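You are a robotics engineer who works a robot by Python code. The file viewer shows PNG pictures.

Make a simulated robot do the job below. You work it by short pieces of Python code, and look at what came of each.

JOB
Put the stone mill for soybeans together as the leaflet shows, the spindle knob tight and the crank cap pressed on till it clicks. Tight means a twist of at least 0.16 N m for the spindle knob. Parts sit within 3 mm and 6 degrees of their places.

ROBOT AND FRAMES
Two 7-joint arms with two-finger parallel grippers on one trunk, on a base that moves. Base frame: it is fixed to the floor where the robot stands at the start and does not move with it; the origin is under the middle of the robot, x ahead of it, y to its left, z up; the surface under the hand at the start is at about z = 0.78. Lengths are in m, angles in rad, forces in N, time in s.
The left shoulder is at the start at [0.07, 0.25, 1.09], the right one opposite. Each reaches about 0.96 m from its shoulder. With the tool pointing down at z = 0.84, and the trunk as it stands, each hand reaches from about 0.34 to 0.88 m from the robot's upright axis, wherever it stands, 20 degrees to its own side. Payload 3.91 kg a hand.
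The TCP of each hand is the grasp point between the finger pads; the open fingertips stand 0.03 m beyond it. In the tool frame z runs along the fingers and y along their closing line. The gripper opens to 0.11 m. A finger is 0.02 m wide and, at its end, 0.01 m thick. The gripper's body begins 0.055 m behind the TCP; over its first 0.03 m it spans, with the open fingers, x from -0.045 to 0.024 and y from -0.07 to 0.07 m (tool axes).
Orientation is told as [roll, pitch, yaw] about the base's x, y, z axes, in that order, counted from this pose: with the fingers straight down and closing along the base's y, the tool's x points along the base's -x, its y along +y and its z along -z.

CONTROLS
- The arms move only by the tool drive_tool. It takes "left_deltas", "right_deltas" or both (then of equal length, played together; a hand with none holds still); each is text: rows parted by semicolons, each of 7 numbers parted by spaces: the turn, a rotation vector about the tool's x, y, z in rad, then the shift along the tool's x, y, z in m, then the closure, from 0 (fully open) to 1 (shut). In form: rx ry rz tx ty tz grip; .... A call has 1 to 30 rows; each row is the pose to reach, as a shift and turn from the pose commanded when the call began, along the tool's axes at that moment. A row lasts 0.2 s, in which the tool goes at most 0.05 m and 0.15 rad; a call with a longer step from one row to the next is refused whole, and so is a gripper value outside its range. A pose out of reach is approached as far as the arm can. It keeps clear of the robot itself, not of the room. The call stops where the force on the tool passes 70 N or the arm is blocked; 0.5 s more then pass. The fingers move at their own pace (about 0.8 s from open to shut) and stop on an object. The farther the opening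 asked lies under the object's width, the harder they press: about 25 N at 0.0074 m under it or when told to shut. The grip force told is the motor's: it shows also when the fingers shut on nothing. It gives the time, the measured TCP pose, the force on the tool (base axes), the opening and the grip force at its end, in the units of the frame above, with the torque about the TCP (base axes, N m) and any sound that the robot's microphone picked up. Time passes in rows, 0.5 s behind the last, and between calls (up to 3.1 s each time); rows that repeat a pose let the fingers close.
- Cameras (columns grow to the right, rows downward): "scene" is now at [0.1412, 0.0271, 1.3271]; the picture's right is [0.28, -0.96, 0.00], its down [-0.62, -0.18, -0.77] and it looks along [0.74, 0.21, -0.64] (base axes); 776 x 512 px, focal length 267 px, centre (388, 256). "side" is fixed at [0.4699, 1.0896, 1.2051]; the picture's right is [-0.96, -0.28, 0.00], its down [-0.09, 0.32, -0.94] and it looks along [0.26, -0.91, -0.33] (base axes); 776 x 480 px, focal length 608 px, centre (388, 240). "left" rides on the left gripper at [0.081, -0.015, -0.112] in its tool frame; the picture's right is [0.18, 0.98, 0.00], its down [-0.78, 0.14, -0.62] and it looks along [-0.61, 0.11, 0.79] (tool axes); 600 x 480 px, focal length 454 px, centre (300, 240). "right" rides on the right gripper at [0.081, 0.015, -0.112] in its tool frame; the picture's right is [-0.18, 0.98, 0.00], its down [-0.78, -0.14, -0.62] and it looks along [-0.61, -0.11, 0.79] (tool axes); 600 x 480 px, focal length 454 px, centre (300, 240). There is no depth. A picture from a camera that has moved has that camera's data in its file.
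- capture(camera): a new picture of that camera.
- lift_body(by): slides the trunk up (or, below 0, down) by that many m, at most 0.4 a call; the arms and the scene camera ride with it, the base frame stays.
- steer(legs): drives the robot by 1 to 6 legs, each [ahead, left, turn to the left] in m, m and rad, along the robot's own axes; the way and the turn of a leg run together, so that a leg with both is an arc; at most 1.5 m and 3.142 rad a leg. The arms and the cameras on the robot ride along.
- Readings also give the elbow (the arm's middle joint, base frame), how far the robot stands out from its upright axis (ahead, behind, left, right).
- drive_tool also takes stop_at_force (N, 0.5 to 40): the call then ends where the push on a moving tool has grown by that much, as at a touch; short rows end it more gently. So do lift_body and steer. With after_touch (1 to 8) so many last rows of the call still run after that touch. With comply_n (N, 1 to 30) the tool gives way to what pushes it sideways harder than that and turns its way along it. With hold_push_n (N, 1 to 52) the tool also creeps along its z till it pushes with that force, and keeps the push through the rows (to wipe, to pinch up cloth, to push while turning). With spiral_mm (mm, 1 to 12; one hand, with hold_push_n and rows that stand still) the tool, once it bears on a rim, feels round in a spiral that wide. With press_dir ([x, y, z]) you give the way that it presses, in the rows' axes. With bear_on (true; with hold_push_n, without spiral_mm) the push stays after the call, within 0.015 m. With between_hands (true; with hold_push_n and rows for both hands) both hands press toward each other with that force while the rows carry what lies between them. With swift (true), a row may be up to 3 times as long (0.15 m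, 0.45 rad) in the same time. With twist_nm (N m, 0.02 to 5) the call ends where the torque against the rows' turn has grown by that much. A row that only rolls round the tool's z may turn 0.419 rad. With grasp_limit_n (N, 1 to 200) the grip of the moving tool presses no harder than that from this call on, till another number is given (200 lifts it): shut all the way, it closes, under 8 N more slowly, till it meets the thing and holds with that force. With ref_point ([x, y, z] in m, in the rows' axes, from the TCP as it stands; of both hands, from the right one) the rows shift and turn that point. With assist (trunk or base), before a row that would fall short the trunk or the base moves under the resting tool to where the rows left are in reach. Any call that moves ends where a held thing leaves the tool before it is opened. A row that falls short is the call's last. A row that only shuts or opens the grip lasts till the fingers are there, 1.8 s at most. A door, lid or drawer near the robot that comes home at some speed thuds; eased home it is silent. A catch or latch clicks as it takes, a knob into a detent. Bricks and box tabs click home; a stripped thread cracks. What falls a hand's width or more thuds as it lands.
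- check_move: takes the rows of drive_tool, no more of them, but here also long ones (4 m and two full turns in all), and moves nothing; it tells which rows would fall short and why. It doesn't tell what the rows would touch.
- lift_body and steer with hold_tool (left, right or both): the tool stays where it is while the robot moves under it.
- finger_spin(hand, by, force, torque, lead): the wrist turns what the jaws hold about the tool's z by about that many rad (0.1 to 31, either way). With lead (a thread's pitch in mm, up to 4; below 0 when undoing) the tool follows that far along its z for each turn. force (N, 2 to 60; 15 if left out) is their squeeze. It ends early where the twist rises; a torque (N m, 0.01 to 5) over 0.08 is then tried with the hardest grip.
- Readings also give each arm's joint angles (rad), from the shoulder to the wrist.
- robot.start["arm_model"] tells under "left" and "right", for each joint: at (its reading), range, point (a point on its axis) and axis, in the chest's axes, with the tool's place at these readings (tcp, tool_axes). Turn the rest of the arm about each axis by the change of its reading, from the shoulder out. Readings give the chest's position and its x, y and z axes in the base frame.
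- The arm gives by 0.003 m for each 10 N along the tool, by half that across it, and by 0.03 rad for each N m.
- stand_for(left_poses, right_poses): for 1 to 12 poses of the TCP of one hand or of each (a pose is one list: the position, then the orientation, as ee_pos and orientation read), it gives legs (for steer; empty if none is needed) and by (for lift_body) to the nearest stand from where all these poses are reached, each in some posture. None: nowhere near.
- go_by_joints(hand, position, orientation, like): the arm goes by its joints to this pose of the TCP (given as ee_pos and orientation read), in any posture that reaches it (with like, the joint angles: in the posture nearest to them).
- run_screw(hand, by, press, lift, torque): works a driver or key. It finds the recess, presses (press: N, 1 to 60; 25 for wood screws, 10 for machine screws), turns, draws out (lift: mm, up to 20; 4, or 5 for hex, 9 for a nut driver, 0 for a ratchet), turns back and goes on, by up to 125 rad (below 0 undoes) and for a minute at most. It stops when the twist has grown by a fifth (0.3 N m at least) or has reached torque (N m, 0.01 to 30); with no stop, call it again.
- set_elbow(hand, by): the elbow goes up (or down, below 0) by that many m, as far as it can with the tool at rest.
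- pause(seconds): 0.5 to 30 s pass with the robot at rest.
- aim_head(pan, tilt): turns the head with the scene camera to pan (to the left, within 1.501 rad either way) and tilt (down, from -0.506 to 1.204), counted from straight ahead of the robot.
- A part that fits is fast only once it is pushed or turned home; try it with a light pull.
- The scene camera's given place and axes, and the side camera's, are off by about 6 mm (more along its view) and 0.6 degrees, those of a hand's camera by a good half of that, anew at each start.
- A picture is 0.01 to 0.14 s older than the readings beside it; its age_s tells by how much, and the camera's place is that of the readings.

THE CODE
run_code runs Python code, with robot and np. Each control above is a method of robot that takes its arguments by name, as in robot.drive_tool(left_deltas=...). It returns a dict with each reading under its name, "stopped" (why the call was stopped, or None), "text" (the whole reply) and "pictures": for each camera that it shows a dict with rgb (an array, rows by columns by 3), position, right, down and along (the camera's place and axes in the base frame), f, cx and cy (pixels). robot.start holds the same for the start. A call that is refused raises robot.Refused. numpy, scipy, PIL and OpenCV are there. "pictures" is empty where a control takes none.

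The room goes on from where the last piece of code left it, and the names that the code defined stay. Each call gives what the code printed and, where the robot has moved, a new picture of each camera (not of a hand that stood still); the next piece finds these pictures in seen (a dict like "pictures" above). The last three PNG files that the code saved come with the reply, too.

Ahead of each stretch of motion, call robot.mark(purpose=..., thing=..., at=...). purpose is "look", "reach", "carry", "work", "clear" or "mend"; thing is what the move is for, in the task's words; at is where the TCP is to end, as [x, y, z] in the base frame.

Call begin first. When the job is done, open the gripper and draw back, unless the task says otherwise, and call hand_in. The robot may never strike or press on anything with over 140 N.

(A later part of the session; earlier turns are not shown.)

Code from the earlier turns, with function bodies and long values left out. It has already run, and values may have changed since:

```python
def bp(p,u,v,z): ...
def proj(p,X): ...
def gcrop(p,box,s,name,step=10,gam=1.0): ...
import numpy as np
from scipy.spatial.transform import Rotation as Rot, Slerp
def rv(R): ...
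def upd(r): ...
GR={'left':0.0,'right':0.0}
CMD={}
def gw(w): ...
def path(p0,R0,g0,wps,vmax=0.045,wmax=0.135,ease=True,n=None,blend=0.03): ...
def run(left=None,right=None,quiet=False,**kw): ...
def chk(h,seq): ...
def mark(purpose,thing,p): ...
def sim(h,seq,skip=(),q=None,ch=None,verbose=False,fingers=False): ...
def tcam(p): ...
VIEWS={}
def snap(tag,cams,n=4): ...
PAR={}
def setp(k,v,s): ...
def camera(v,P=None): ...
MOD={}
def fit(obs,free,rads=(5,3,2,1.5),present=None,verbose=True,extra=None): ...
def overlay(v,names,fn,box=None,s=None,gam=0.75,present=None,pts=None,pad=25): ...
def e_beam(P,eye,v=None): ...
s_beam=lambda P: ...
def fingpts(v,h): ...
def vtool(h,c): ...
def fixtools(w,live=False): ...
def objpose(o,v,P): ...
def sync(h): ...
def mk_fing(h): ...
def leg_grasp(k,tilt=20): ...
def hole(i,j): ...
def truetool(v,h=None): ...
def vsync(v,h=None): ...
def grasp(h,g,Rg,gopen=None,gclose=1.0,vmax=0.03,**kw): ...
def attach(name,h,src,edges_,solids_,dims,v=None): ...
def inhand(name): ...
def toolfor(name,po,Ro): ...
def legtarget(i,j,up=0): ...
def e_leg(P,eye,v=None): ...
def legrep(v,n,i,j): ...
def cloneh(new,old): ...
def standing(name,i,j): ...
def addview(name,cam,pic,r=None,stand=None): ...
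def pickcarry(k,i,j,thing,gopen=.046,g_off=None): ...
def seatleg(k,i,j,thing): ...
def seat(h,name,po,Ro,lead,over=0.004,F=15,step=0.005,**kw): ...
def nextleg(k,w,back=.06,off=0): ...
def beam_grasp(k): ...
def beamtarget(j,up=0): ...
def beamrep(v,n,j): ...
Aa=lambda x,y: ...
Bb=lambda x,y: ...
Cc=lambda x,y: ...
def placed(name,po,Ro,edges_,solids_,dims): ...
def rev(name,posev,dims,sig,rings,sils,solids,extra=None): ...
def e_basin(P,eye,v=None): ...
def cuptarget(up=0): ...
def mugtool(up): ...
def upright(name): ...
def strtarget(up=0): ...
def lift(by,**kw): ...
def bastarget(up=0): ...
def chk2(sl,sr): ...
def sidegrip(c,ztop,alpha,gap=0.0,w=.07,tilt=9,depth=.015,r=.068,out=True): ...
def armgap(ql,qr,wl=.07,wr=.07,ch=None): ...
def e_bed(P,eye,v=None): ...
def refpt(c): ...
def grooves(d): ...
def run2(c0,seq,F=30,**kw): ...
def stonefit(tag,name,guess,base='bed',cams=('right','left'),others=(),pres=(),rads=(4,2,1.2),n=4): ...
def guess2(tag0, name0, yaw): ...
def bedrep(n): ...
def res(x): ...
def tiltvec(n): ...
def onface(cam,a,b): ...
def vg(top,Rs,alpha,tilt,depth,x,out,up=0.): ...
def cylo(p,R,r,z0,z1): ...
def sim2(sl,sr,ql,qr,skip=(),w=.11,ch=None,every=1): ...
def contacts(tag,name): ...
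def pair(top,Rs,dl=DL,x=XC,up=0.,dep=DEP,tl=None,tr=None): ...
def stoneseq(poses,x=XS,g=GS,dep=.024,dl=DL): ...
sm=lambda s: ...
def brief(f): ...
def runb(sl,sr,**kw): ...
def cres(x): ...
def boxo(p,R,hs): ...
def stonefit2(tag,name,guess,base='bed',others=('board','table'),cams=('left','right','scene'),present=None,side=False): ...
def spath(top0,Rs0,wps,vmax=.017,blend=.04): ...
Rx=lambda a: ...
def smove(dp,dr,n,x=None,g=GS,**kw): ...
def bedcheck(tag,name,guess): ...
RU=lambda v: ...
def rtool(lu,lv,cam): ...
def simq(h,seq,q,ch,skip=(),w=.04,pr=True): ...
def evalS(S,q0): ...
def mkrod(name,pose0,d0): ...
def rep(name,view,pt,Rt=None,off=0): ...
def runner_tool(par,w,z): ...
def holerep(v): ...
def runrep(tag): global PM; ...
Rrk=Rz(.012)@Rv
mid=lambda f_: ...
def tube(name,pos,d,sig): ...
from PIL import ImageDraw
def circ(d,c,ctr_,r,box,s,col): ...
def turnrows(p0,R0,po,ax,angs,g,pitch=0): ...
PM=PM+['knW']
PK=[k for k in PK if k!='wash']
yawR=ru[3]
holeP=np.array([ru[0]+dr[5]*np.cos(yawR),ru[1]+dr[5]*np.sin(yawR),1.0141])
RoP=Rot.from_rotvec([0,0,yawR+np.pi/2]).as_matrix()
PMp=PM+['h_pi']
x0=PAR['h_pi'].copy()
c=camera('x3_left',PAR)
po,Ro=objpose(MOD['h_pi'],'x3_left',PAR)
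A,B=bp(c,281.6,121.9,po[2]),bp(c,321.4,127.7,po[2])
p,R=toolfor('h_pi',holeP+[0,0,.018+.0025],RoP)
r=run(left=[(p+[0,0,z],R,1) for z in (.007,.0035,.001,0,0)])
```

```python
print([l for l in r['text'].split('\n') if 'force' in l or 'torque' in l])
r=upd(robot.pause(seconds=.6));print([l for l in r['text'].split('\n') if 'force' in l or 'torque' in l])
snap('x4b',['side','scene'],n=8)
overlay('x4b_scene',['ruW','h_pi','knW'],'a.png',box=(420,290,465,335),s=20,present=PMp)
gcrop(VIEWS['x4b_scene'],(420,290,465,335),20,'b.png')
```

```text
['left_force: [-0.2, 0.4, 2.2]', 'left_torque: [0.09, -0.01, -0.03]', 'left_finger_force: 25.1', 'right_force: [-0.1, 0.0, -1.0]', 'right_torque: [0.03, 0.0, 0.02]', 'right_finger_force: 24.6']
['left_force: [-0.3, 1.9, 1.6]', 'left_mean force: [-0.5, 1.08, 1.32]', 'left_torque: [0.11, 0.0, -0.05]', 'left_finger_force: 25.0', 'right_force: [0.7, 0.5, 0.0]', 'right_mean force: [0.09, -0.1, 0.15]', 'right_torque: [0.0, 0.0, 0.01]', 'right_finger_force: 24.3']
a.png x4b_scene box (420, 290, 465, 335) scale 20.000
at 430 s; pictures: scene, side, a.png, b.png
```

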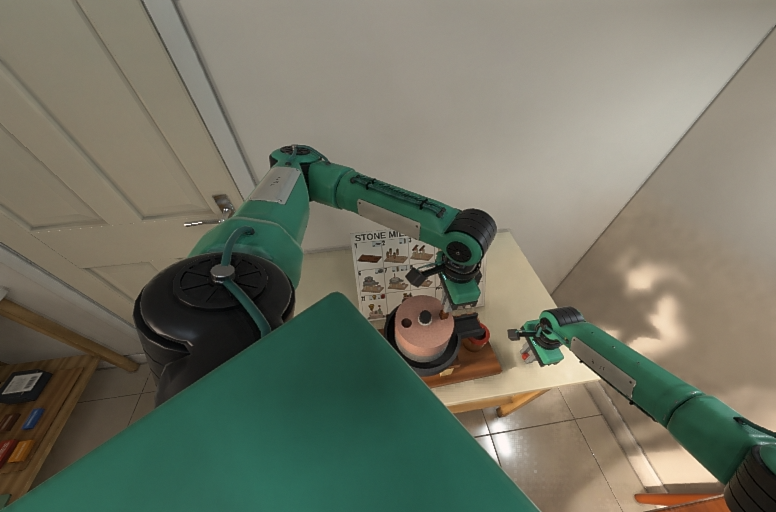

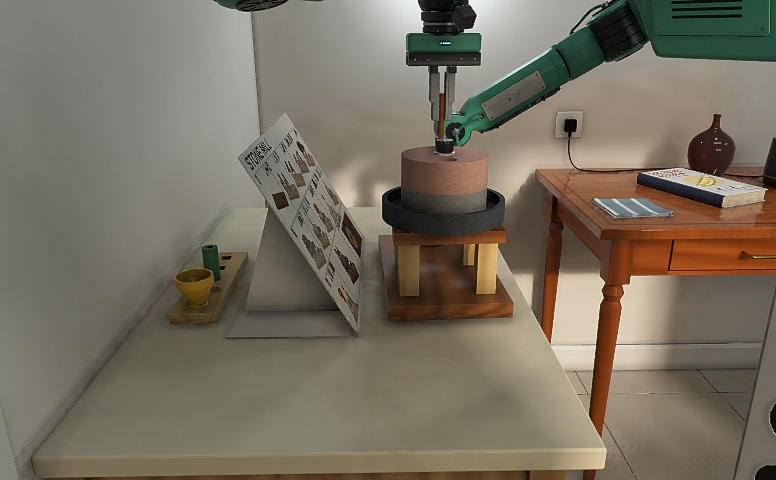

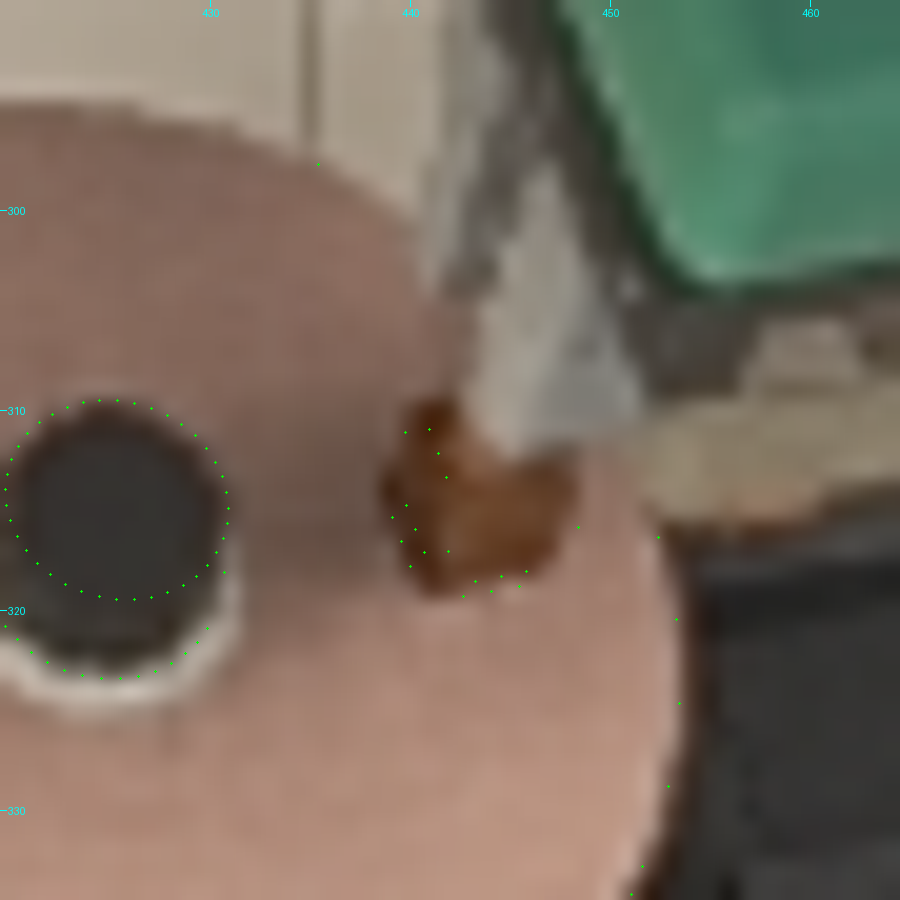

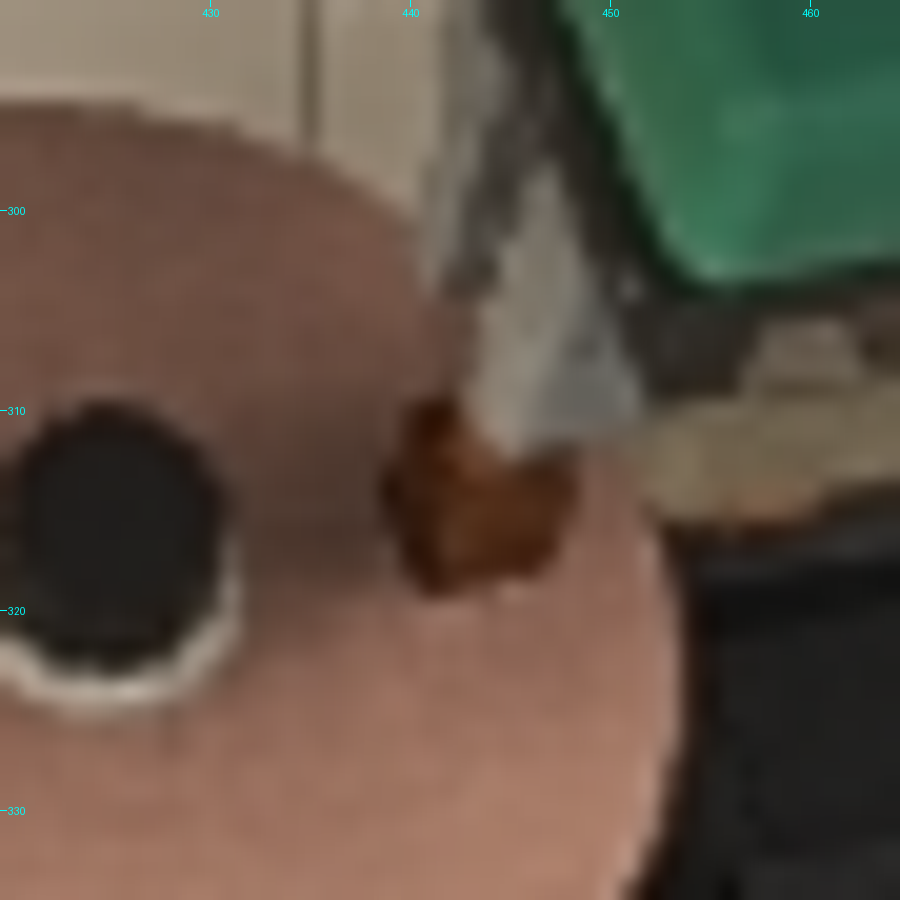

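```python
vsync('x4_left');p0,R0=CMD['left']
p1=p0+[.0001,.0006,0]
mark('carry','crank pin',p1-[0,0,.0205])
r=run(left=[(p1+[0,0,-z],R0,1) for z in (0,.002,.005,.009,.013,.017,.020,.022,.024,.026)],stop_at_force=9)
snap('x5',['left','side'])
fit({'x5_left':['ruW','fing_left','bas2','board']},['view_x5_left'],rads=(6,3,2,1.5),present=PMp)
rep('h_pi','x5_left',holeP,RoP)
overlay('x5_left',['ruW','h_pi','fing_left'],'a.png',box=(265,85,340,165),s=13,present=PMp,gam=.6)
```

```text
vsync left [-0.0341  0.0455 -0.1513] [0.0002 0.0014 0.0028]
t 432.4 stopped: stopped in row 10 (left hand): the force on the tool changed by as much as was asked; the commanded pose now lies on the row's line, as far along as the tool got
  left p [ 0.6669 -0.0738  1.0722] z [-0.002 -0.    -1.   ] x [-0.053  0.999 -0.   ] F [-1.   0.3 -0.1] Tq [0.02 0.04 0.01] w 0.009 ff 24.9 q [ 1.18  0.99 -1.44  2.3   1.28 -1.56  0.77]
  | left joints allow a turn about the tool's z of: [3.84, -2.269]
  | stops so far: 1, the hardest at 72 N
  | stopped in row 10 (left hand): the force on the tool changed by as much as was asked; the commanded pose now lies on the row's line, as far along as the tool got
{'x5_left': (120, 0.43)}
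h_pi off mm [0.3189 0.0119 1.7888] rot deg [0.0803 0.1636 0.254 ]
a.png x5_left box (265, 85, 340, 165) scale 13.000
at 432 s; pictures: scene, left, side, a.png
```

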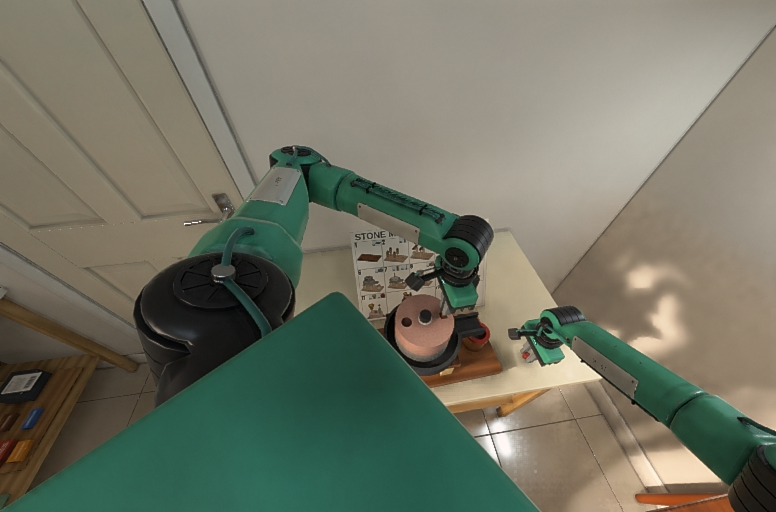

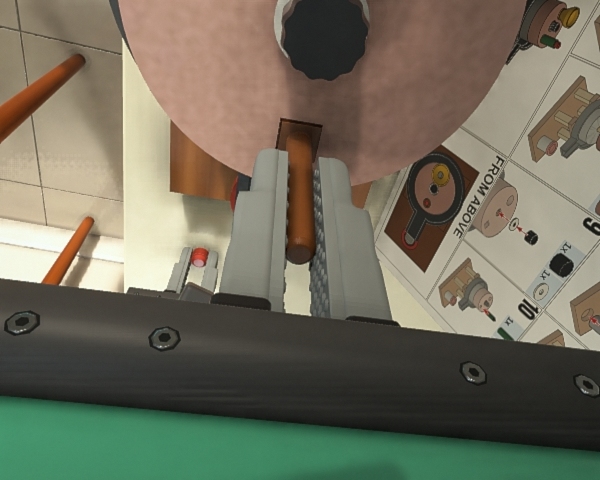

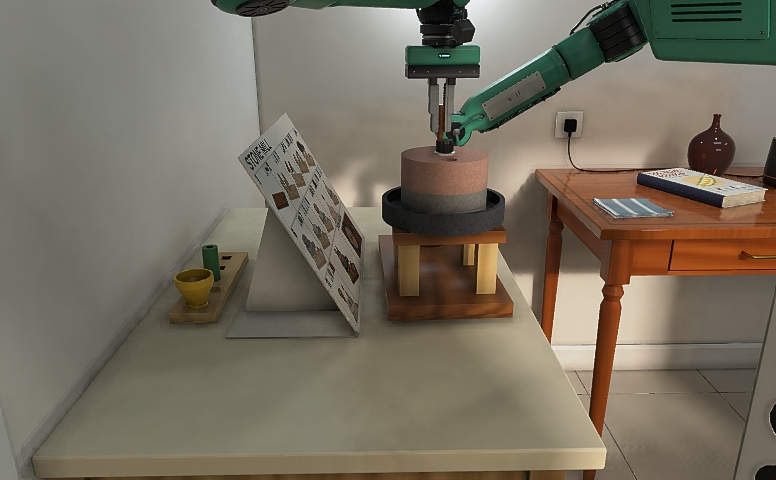

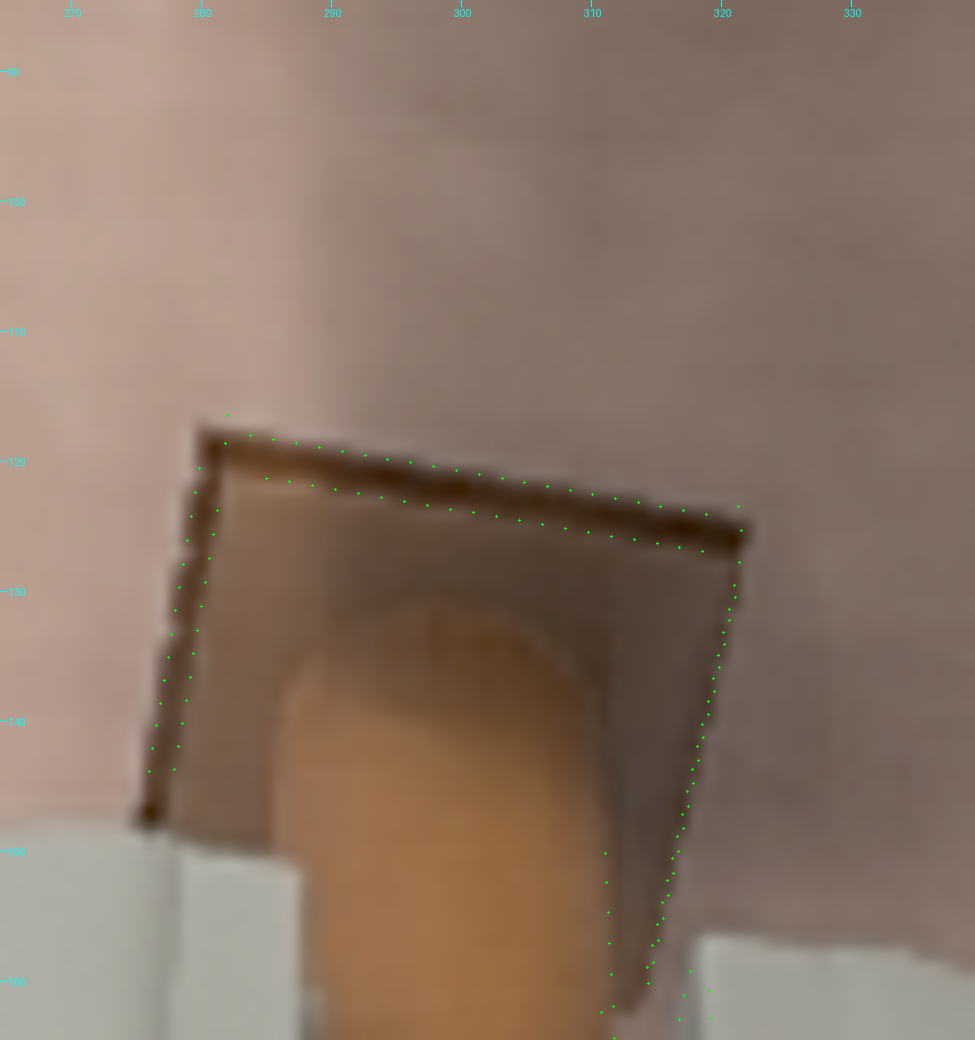

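```python
vsync('x5_left');pl,Rl=CMD['left']
gS=np.array([1.0513,-.0498,.857])
s0=[(pl-[0,0,.0008],Rl,gw(.012)),(pl-[0,0,.0008],Rl,gw(.02))]
sl=s0+path(s0[-1][0],Rl,gw(.02),[(pl+[0,0,.075],Rl,gw(.03)),(np.array([.87,-.06,1.14]),Rrk,gw(.04)),(np.array([1.048,-.0498,1.125]),Rrk,gw(.044)),(gS+[0,0,.05],Rrk,gw(.044)),(gS,Rrk,gw(.044))],blend=.045)
for s in sl[:7]: print((s[0]-pl)*1000,(1-s[2])*.11)
print(len(sl));sim('left',sl,skip=('pin',),fingers=True);t=chk('left',sl)
```

```text
[ 0.   0.  -0.8] 0.012000000000000004
[ 0.   0.  -0.8] 0.020000000000000007
[ 0.      0.     13.2618] 0.021855114155467266
[ 1.7066  0.1152 41.3233] 0.025790204788276587
[18.9192  1.277  66.1181] 0.03052404325846724
[53.164   3.5883 73.2831] 0.03261075323779456
[95.6566  6.4564 71.9109] 0.034697463217121874
21
sim left rows 21 worst (0.0081, 'sleeve', 'fing', 19) ikerr 0.0001 q [ 0.96  0.95 -1.43  1.02  1.45 -1.08 -0.49]
check left : every row is in reach
at 432 s; pictures: scene, side
```

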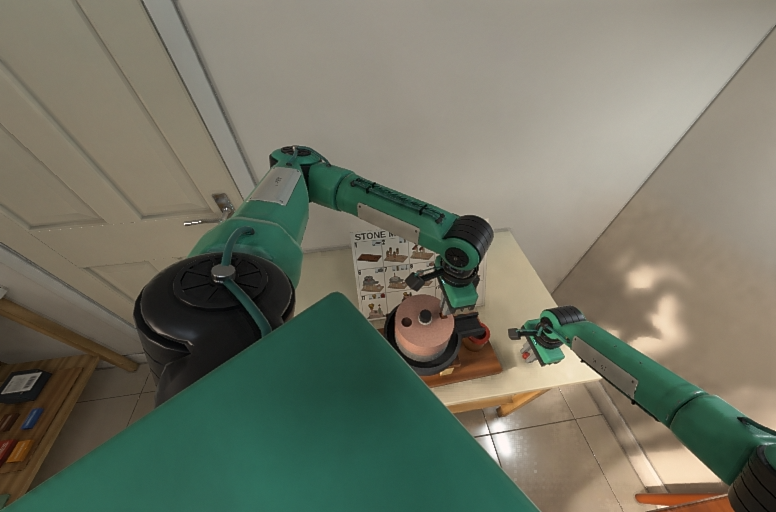

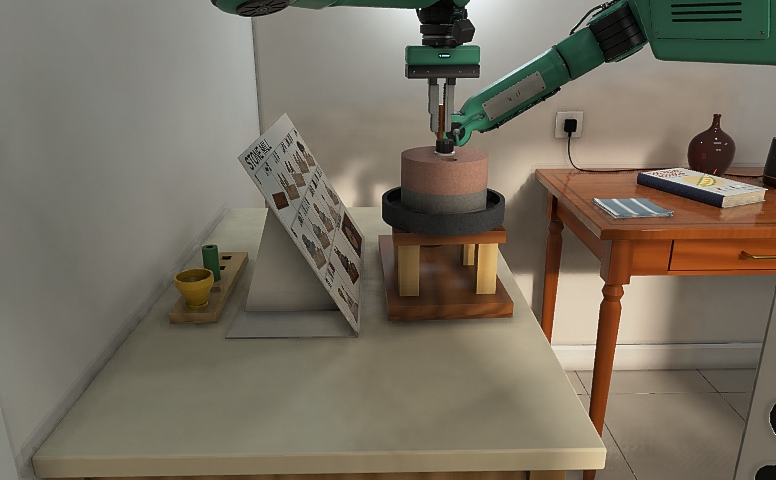

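```python
s0=[(pl-[0,0,.0008],Rl,gw(.014)),(pl-[0,0,.0008],Rl,gw(.026))]
sl=s0+path(s0[-1][0],Rl,gw(.026),[(pl+[0,0,.09],Rl,gw(.036)),(np.array([.87,-.06,1.15]),Rrk,gw(.042)),(np.array([1.048,-.0498,1.125]),Rrk,gw(.044)),(gS+[0,0,.05],Rrk,gw(.044)),(gS,Rrk,gw(.044))],blend=.04)
for s in sl[:7]: print((s[0]-pl)*1000,(1-s[2])*.11)
t=chk('left',sl)
mark('clear','crank pin',pl+[0,0,.09])
mark('reach','crank sleeve',gS)
r=run(left=sl+[sl[-1]])
snap('y1',['left','side','scene'])
PK=[k for k in PK if k!='pin']
fit({'y1_left':['rack','slv','bar','hop','fing_left']},['view_y1_left'],rads=(10,6,4,2,1.5),present=PK)
p,R=truetool('y1_left');print((p-gS)*1000,np.degrees(rv(R@Rrk.T)),PAR['view_y1_left'])
overlay('y1_left',['rack','slv','bar','hop','fing_left'],'a.png',box=(180,0,420,320),s=3.5,present=PK)
setp('piW',np.r_[holeP,yawR+np.pi/2],[.0007,.0007,.001,.02]);MOD['piW']=dict(MOD['pin'],pose='piW');PM=PM+['piW']
overlay('y1_side',['ruW','piW','knW'],'b.png',box=(415,95,475,165),s=13,present=PM)
```

```text
[ 0.   0.  -0.8] 0.014000000000000005
[ 0.   0.  -0.8] 0.025999999999999995
[ 0.      0.     13.5778] 0.02758345476703604
[ 0.      0.     44.0761] 0.03094229821226399
[10.379   0.7005 76.6357] 0.03574064599116108
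[41.0545  2.771  87.6661] 0.03720965283722575
[84.4549  5.7003 85.1989] 0.038488424146194584
check left : every row is in reach
t 438.1 stopped: None
  left p [ 1.0543 -0.0493  0.8607] z [ 0.009 -0.003 -1.   ] x [-0.006  1.    -0.003] F [0.1 0.2 0.3] Tq [-0.04 -0.02  0.  ] w 0.0436 ff 0.1 q [ 0.96  0.97 -1.42  1.06  1.44 -1.09 -0.47]
  | left joints allow a turn about the tool's z of: [2.443, -3.491]
  | stops so far: 1, the hardest at 72 N
{'y1_left': (311, 0.24)}
[ 2.4248 -1.4739  3.1424] [ 0.054  -0.3929 -0.2641] [ 0.0004  0.      0.0008  0.0007 -0.0013  0.0003]
a.png y1_left box (180, 0, 420, 320) scale 3.500
b.png y1_side box (415, 95, 475, 165) scale 13.000
at 438 s; pictures: scene, left, side, a.png, b.png
```

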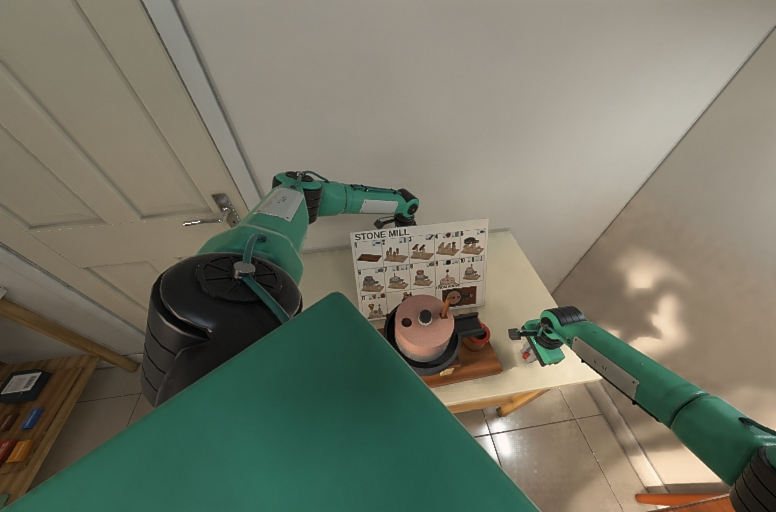

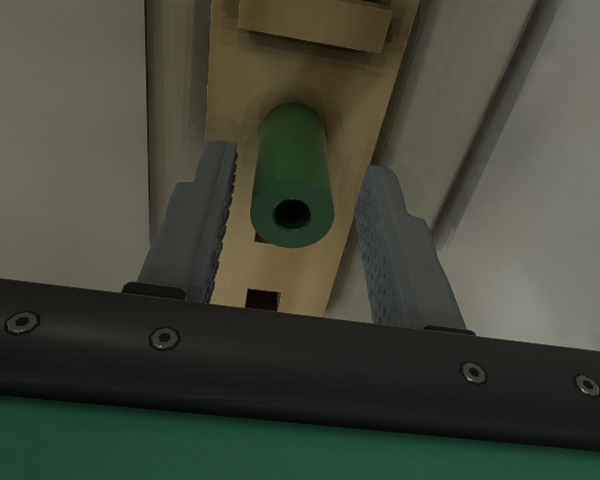

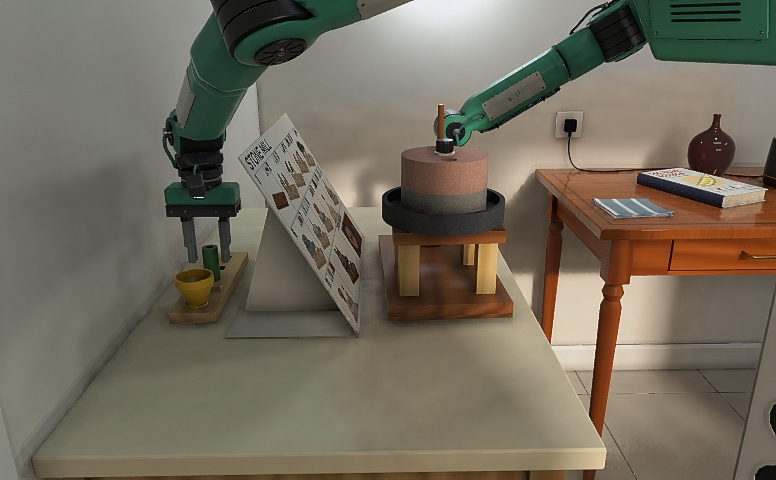

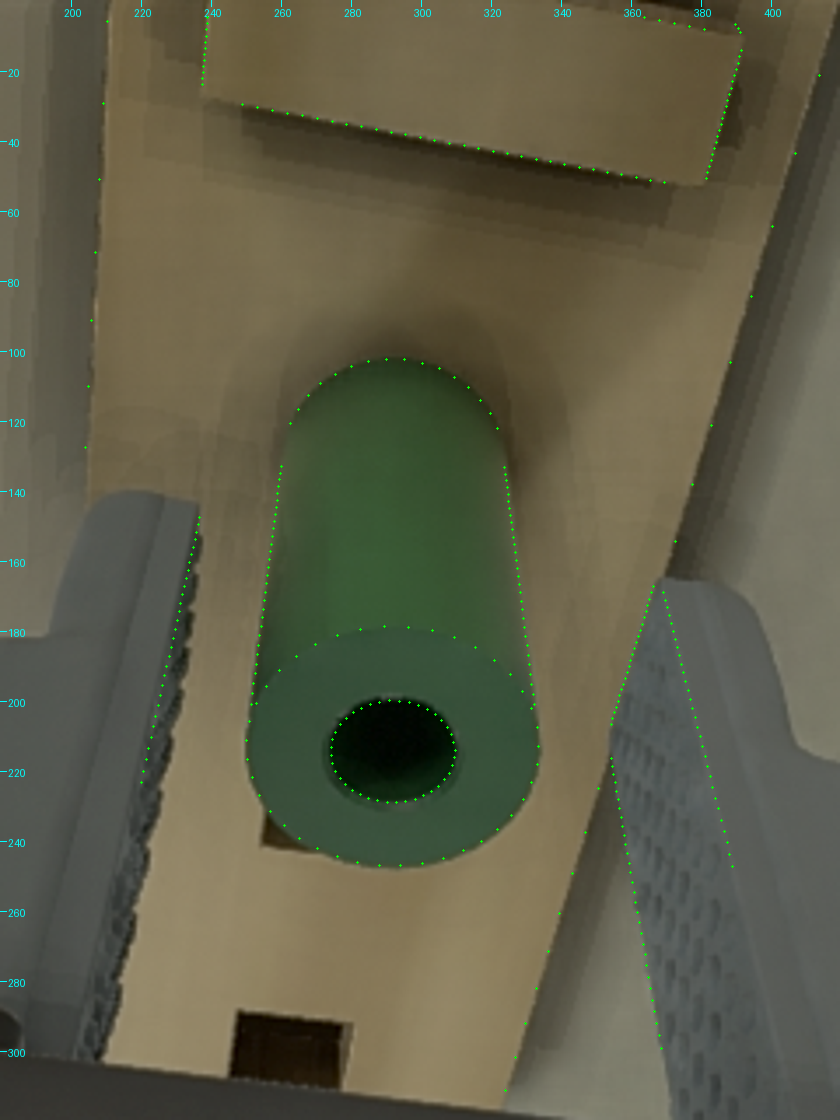

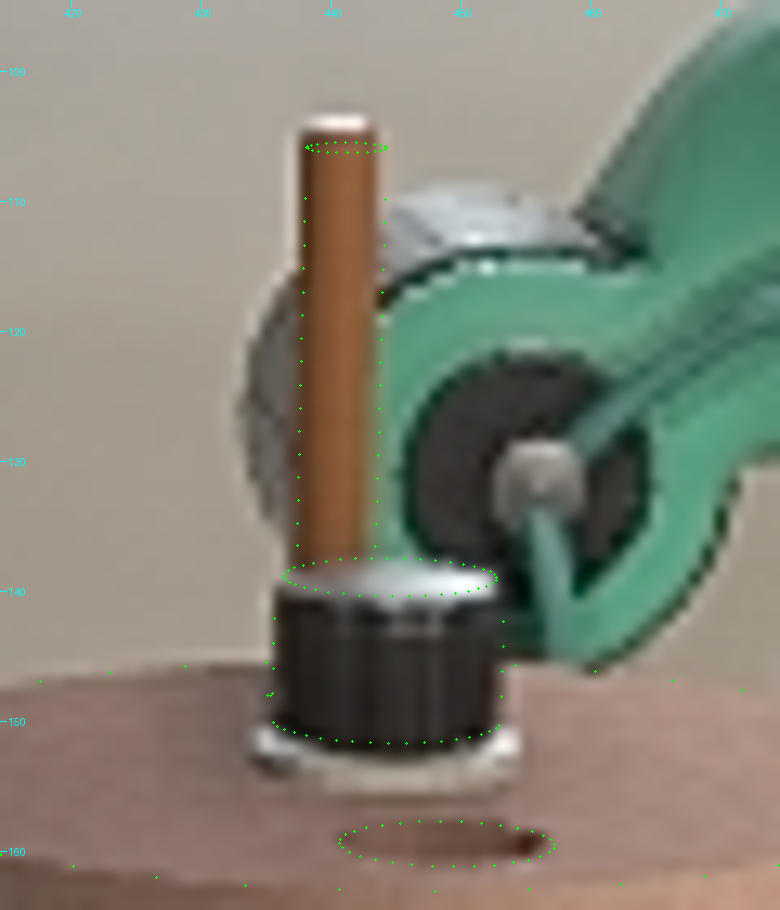

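```python
for v,vl in (('x3_side','x3_left'),('x5_side','x5_left'),('y1_side',None)):
    cs=camera(v,PAR)
    po=objpose(MOD['h_pi'],vl,PAR)[0] if vl else holeP
    y=proj(cs,po+[0,0,.0685]);x0=int(round(y[0]));y0=int(y[1])
    a=VIEWS[v]['rgb'].astype(float)
    print(v,po,y,'rows',y0-5,'..',np.round((a[y0-5:y0+4,x0-1:x0+1,0]-a[y0-5:y0+4,x0-1:x0+1,2]).mean(1)),np.round(a[y0-5:y0+4,x0-1:x0+1].mean((1,2))))
```

```text
x3_side [ 0.6642 -0.0717  1.0444] [442.6138  85.7839] rows 80 .. [ 8.  8.  8.  8.  7.  6. 12. 31. 48.] [158. 159. 158. 157. 158. 160. 188.  53.  62.]
x5_side [ 0.6659 -0.0728  1.0159] [441.012  104.0871] rows 99 .. [17. 18. 18. 17. 12. 12. 24. 42. 52.] [147. 146. 148. 147. 147. 240.  51.  52.  51.]
y1_side [ 0.6656 -0.0728  1.0141] [441.182  105.2266] rows 100 .. [18. 18. 18. 16. 24. 48. 70. 79. 80.] [140. 142. 140. 136. 242.  68.  73.  70.  70.]
at 438 s; pictures: none, as the robot has not moved
```

```python
def holeov(v,box,s,fn,deps=(.016,.018,.020,.022)):
    c=camera(v,PAR);im=gcrop(VIEWS[v],box,s,fn,gam=.45);d=ImageDraw.Draw(im)
    Q=Rot.from_rotvec([0,0,yawR]).as_matrix()
    for dep,col in zip((0,)+deps,[(0,255,0),(255,0,0),(255,255,0),(0,255,255),(255,0,255)]):
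        for sx in(-1,1):
            for sy in(-1,1):
                x,y=proj(c,holeP+Q@np.array([sx*.00825,sy*.00825,-dep]))[:2];X=(x-box[0]+.5)*s;Y=(y-box[1]+.5)*s;d.ellipse([X-3,Y-3,X+3,Y+3],fill=col)
    im.save(fn)
holeov('w4_right',(320,10,410,100),11,'a.png')
holeov('v1_left',(255,215,315,270),16,'b.png')
```

```text
at 438 s; pictures: a.png, b.png
```

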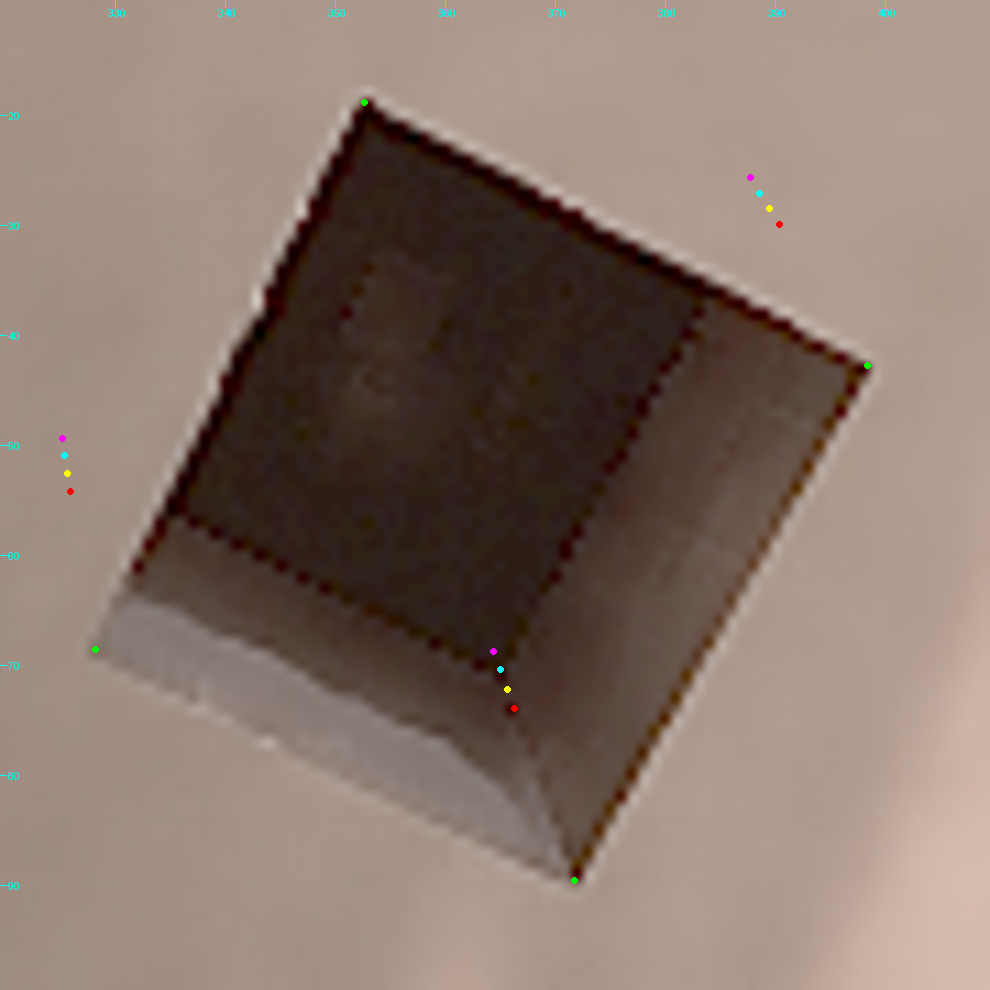

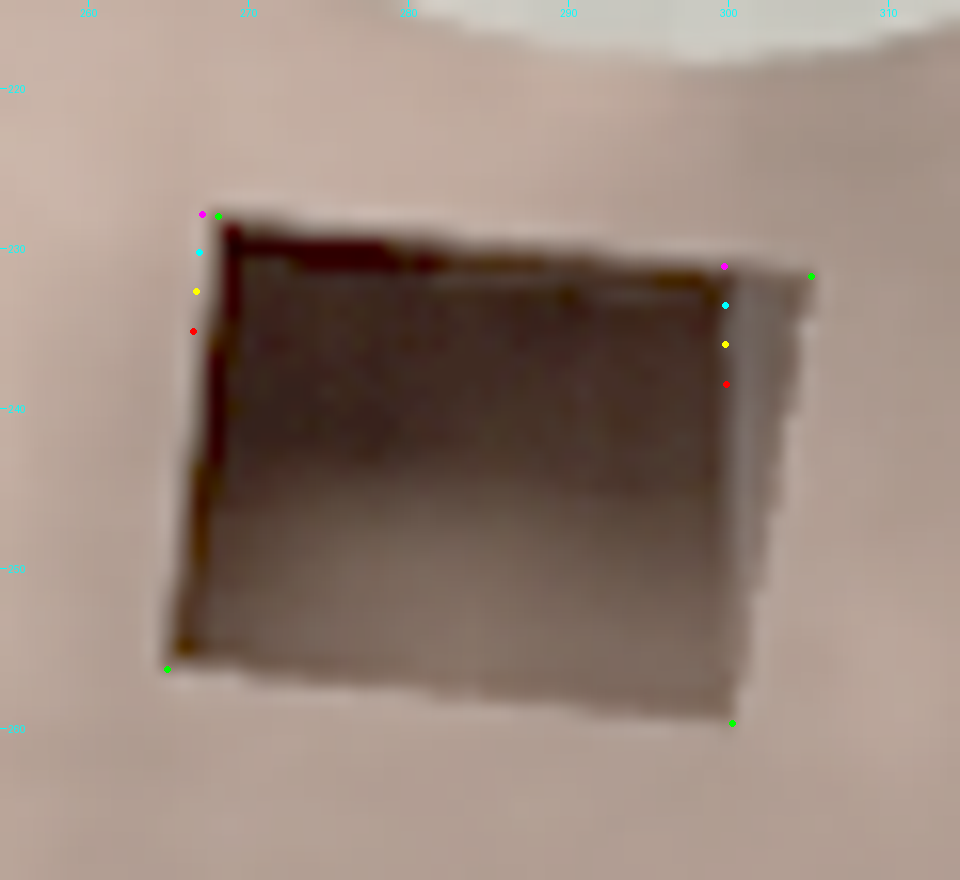

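```python
PAR['piW'][2]=1.0159
vsync('y1_left')
mark('reach','crank sleeve',gS)
r=run(left=[(gS,Rrk,g) for g in (gw(.04),gw(.034),gw(.03),gw(.022),gw(.017),gw(.017))])
snap('y2',['left'])
fit({'y2_left':['rack','bar','hop','fing_left']},['view_y2_left'],rads=(6,4,2,1.5),present=PK)
s_0=PAR['slv'].copy()
vsync('y2_left')
attach('h_sl','left','slv',MOD['slv']['edges'],MOD['slv']['solids'],['d_slv'],v='y2_left')
PKs=[k for k in PK if k!='slv']+['h_sl']
fit({'y2_left':['h_sl','fing_left']},['h_sl'],rads=(4,2,1.5),present=PKs)
print(inhand('h_sl'))
overlay('y2_left',['rack','h_sl','bar','hop','fing_left'],'a.png',box=(180,0,420,320),s=3.5,present=PKs)
```

```text
vsync left [ 2.4248 -1.4739  3.1424] [ 0.0009 -0.0069 -0.0046]
t 440.0 stopped: None
  left p [ 1.0514 -0.0482  0.8561] z [-0.003 -0.    -1.   ] x [-0.017  1.     0.   ] F [-0.4  0.5 -0.5] Tq [ 0.01 -0.    0.  ] w 0.0252 ff 24.8 q [ 0.96  0.97 -1.42  1.06  1.44 -1.09 -0.47]
  | left joints allow a turn about the tool's z of: [2.443, -3.491]
  | stops so far: 1, the hardest at 72 N
{'y2_left': (160, 0.25)}
vsync left [-0.5104  0.3345 -0.0378] [-0.0006  0.0031  0.0038]
h_sl [ 0.0009 -0.0012  0.0557 -0.0096 -0.0028  0.    ] +- [ 0.2  0.2  0.5  4.2  2.9 20. ]
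{'y2_left': (169, 0.24)}
(array([ 0.0007, -0.    ,  0.0569]), array([[-0.0141,  0.9999,  0.0094],
       [ 0.9999,  0.0141, -0.0068],
       [-0.0069,  0.0093, -0.9999]]))
a.png y2_left box (180, 0, 420, 320) scale 3.500
at 440 s; pictures: scene, left, side, a.png
```

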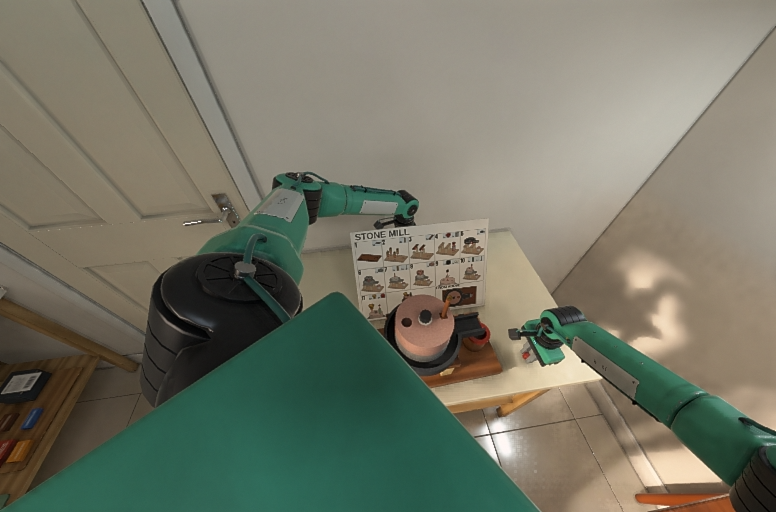

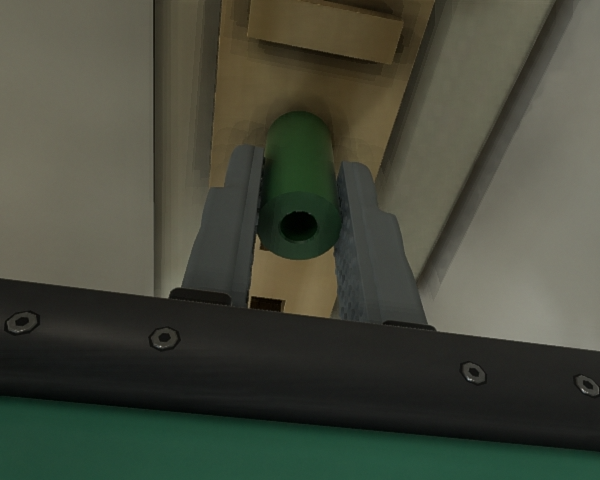

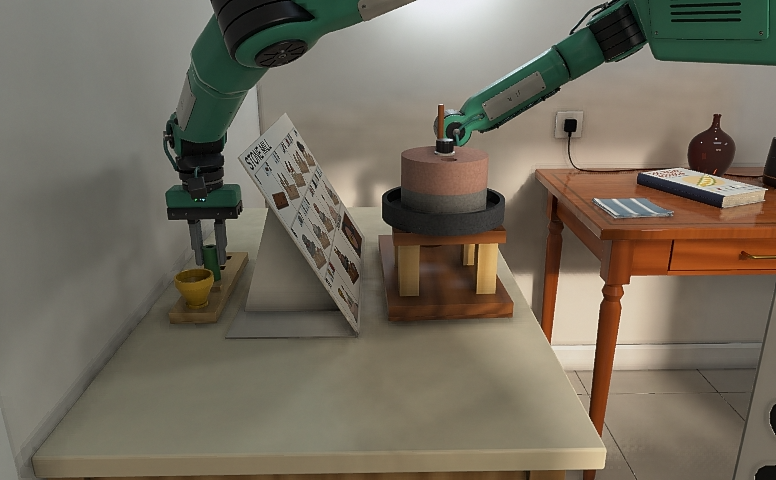

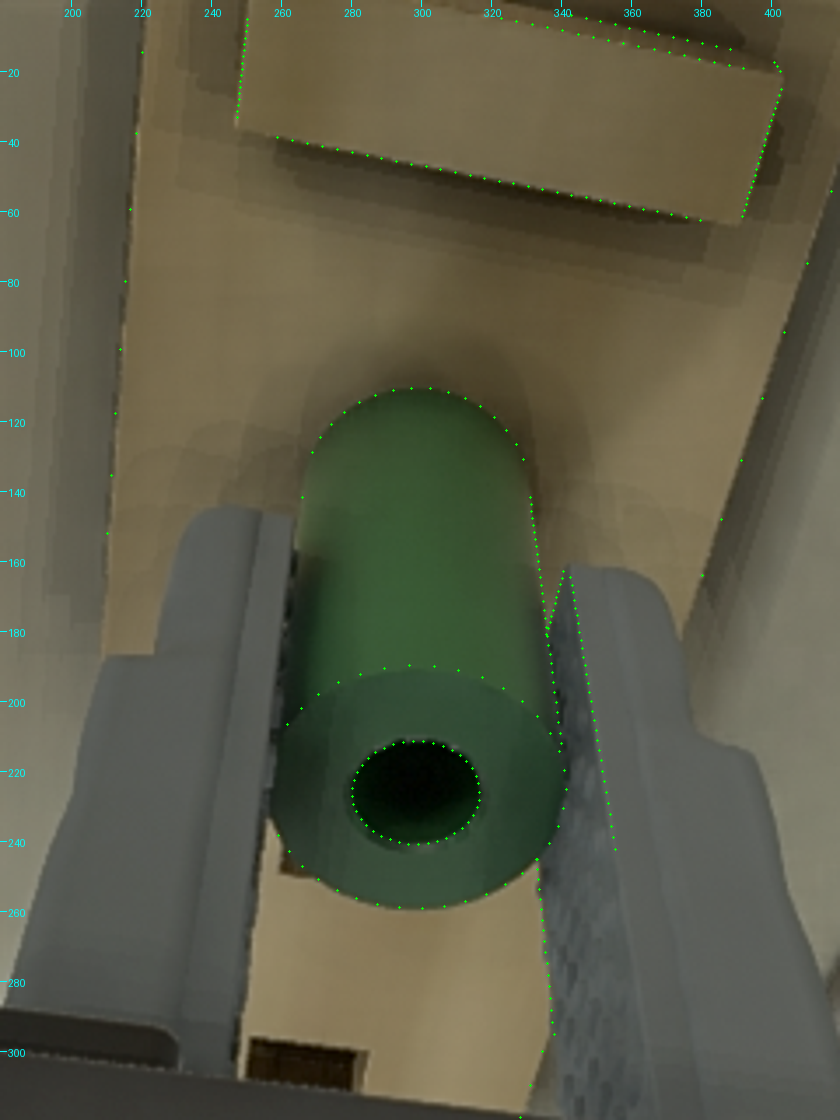

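```python
attach('h_sl','left','slv',MOD['slv']['edges'],MOD['slv']['solids'],['d_slv'],v='y2_left')
setp('h_sl',PAR['h_sl'],[.001,.001,.0002,.003,.003,.001])
fit({'y2_left':['h_sl','fing_left']},['h_sl'],rads=(4,2,1.5),present=PKs)
print(inhand('h_sl'))
pinT=np.array([.6659,-.0728,1.0853])
pH,RH=toolfor('h_sl',pinT+[0,0,.007],upright('h_sl'))
pl,Rl=CMD['left'];g=GR['left']
s0=[(pl+[0,0,z],Rl,g) for z in (.004,.014)]
sl=s0+path(s0[-1][0],Rl,g,[(np.array([1.049,-.05,1.165]),Rl,g),(np.array([.87,-.065,1.18]),RH,g),(pH+[.015,0,.028],RH,g),(pH,RH,g)],blend=.045,vmax=.042)
print(len(sl),pH)
sim('left',sl,skip=('sleeve','pin'),fingers=True);t=chk('left',sl)
for s in sl[-6:]: print((s[0]-pH)*1000)
```

```text
h_sl [ 0.0001 -0.0009  0.0576  0.001  -0.0007 -0.    ] +- [0.2 0.1 0.2 2.2 2.2 1. ]
{'y2_left': (169, 0.33)}
(array([-0.0001,  0.0002,  0.0589]), array([[-0.0141,  0.9999, -0.0013],
       [ 0.9999,  0.0141, -0.0049],
       [-0.0048, -0.0013, -1.    ]]))
21 [ 0.666  -0.0726  1.1512]
sim left rows 21 worst (0.0221, 'leaf', 'fore', 0) ikerr 0.0001 q [ 1.31  0.99 -1.35  2.33  1.48 -1.67  0.75]
check left : every row is in reach
[147.3565   5.3541  28.5598]
[106.6381   3.707   28.3876]
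[65.9197  2.0598 28.2154]
[29.2152  0.7205 21.361 ]
[ 6.3505  0.     11.8543]
[0. 0. 0.]
at 440 s; pictures: scene, side
```

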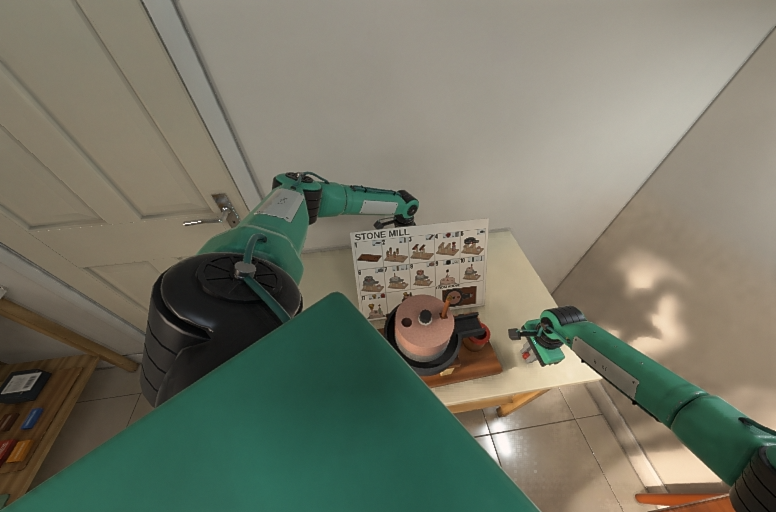

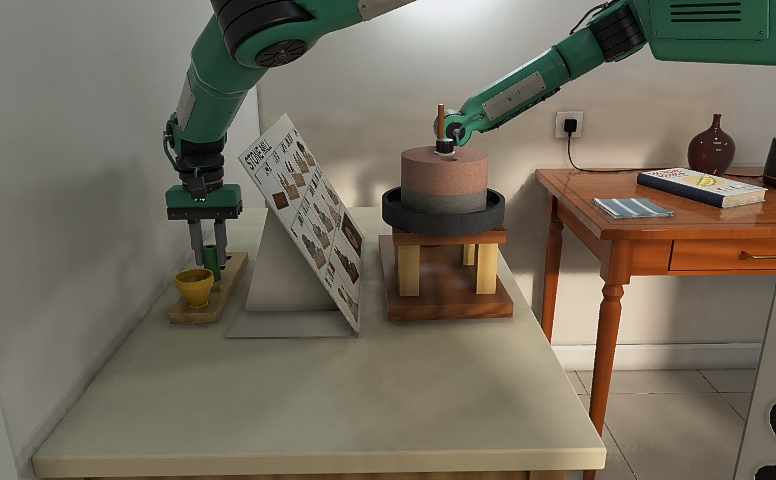

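```python
mark('carry','crank sleeve',pH)
r=run(left=sl+[sl[-1]])
snap('y3',['left','side','scene'])
PMs=PM+['h_sl']
fit({'y3_left':['ruW','fing_left','bas2','board']},['view_y3_left'],rads=(8,5,3,2,1.5),present=PMs)
print(PAR['view_y3_left'])
rep('h_sl','y3_left',pinT)
overlay('y3_left',['ruW','h_sl','piW','fing_left','bas2'],'a.png',box=(170,0,450,280),s=4,present=PMs)
overlay('y3_side',['h_sl','piW','knW','fing_left'],'b.png',box=(415,55,475,145),s=12,present=PMs)
```

```text
t 444.7 stopped: None
  left p [ 0.6644 -0.0696  1.1507] z [ 0.    -0.001 -1.   ] x [-0.02   1.    -0.001] F [-0.7 -0.4  0.3] Tq [ 0.02 -0.02  0.02] w 0.0252 ff 24.1 q [ 1.3   1.   -1.34  2.35  1.47 -1.67  0.77]
  | left joints allow a turn about the tool's z of: [3.665, -2.269]
  | stops so far: 1, the hardest at 72 N
{'y3_left': (174, 0.3)}
[ 0.      0.0003 -0.0001 -0.0008 -0.0022  0.0001]
h_sl off mm [-1.6768  2.9411  6.0732] rot deg [ 0.0852 -0.0288  0.    ]
a.png y3_left box (170, 0, 450, 280) scale 4.000
b.png y3_side box (415, 55, 475, 145) scale 12.000
at 445 s; pictures: scene, left, side, a.png, b.png
```

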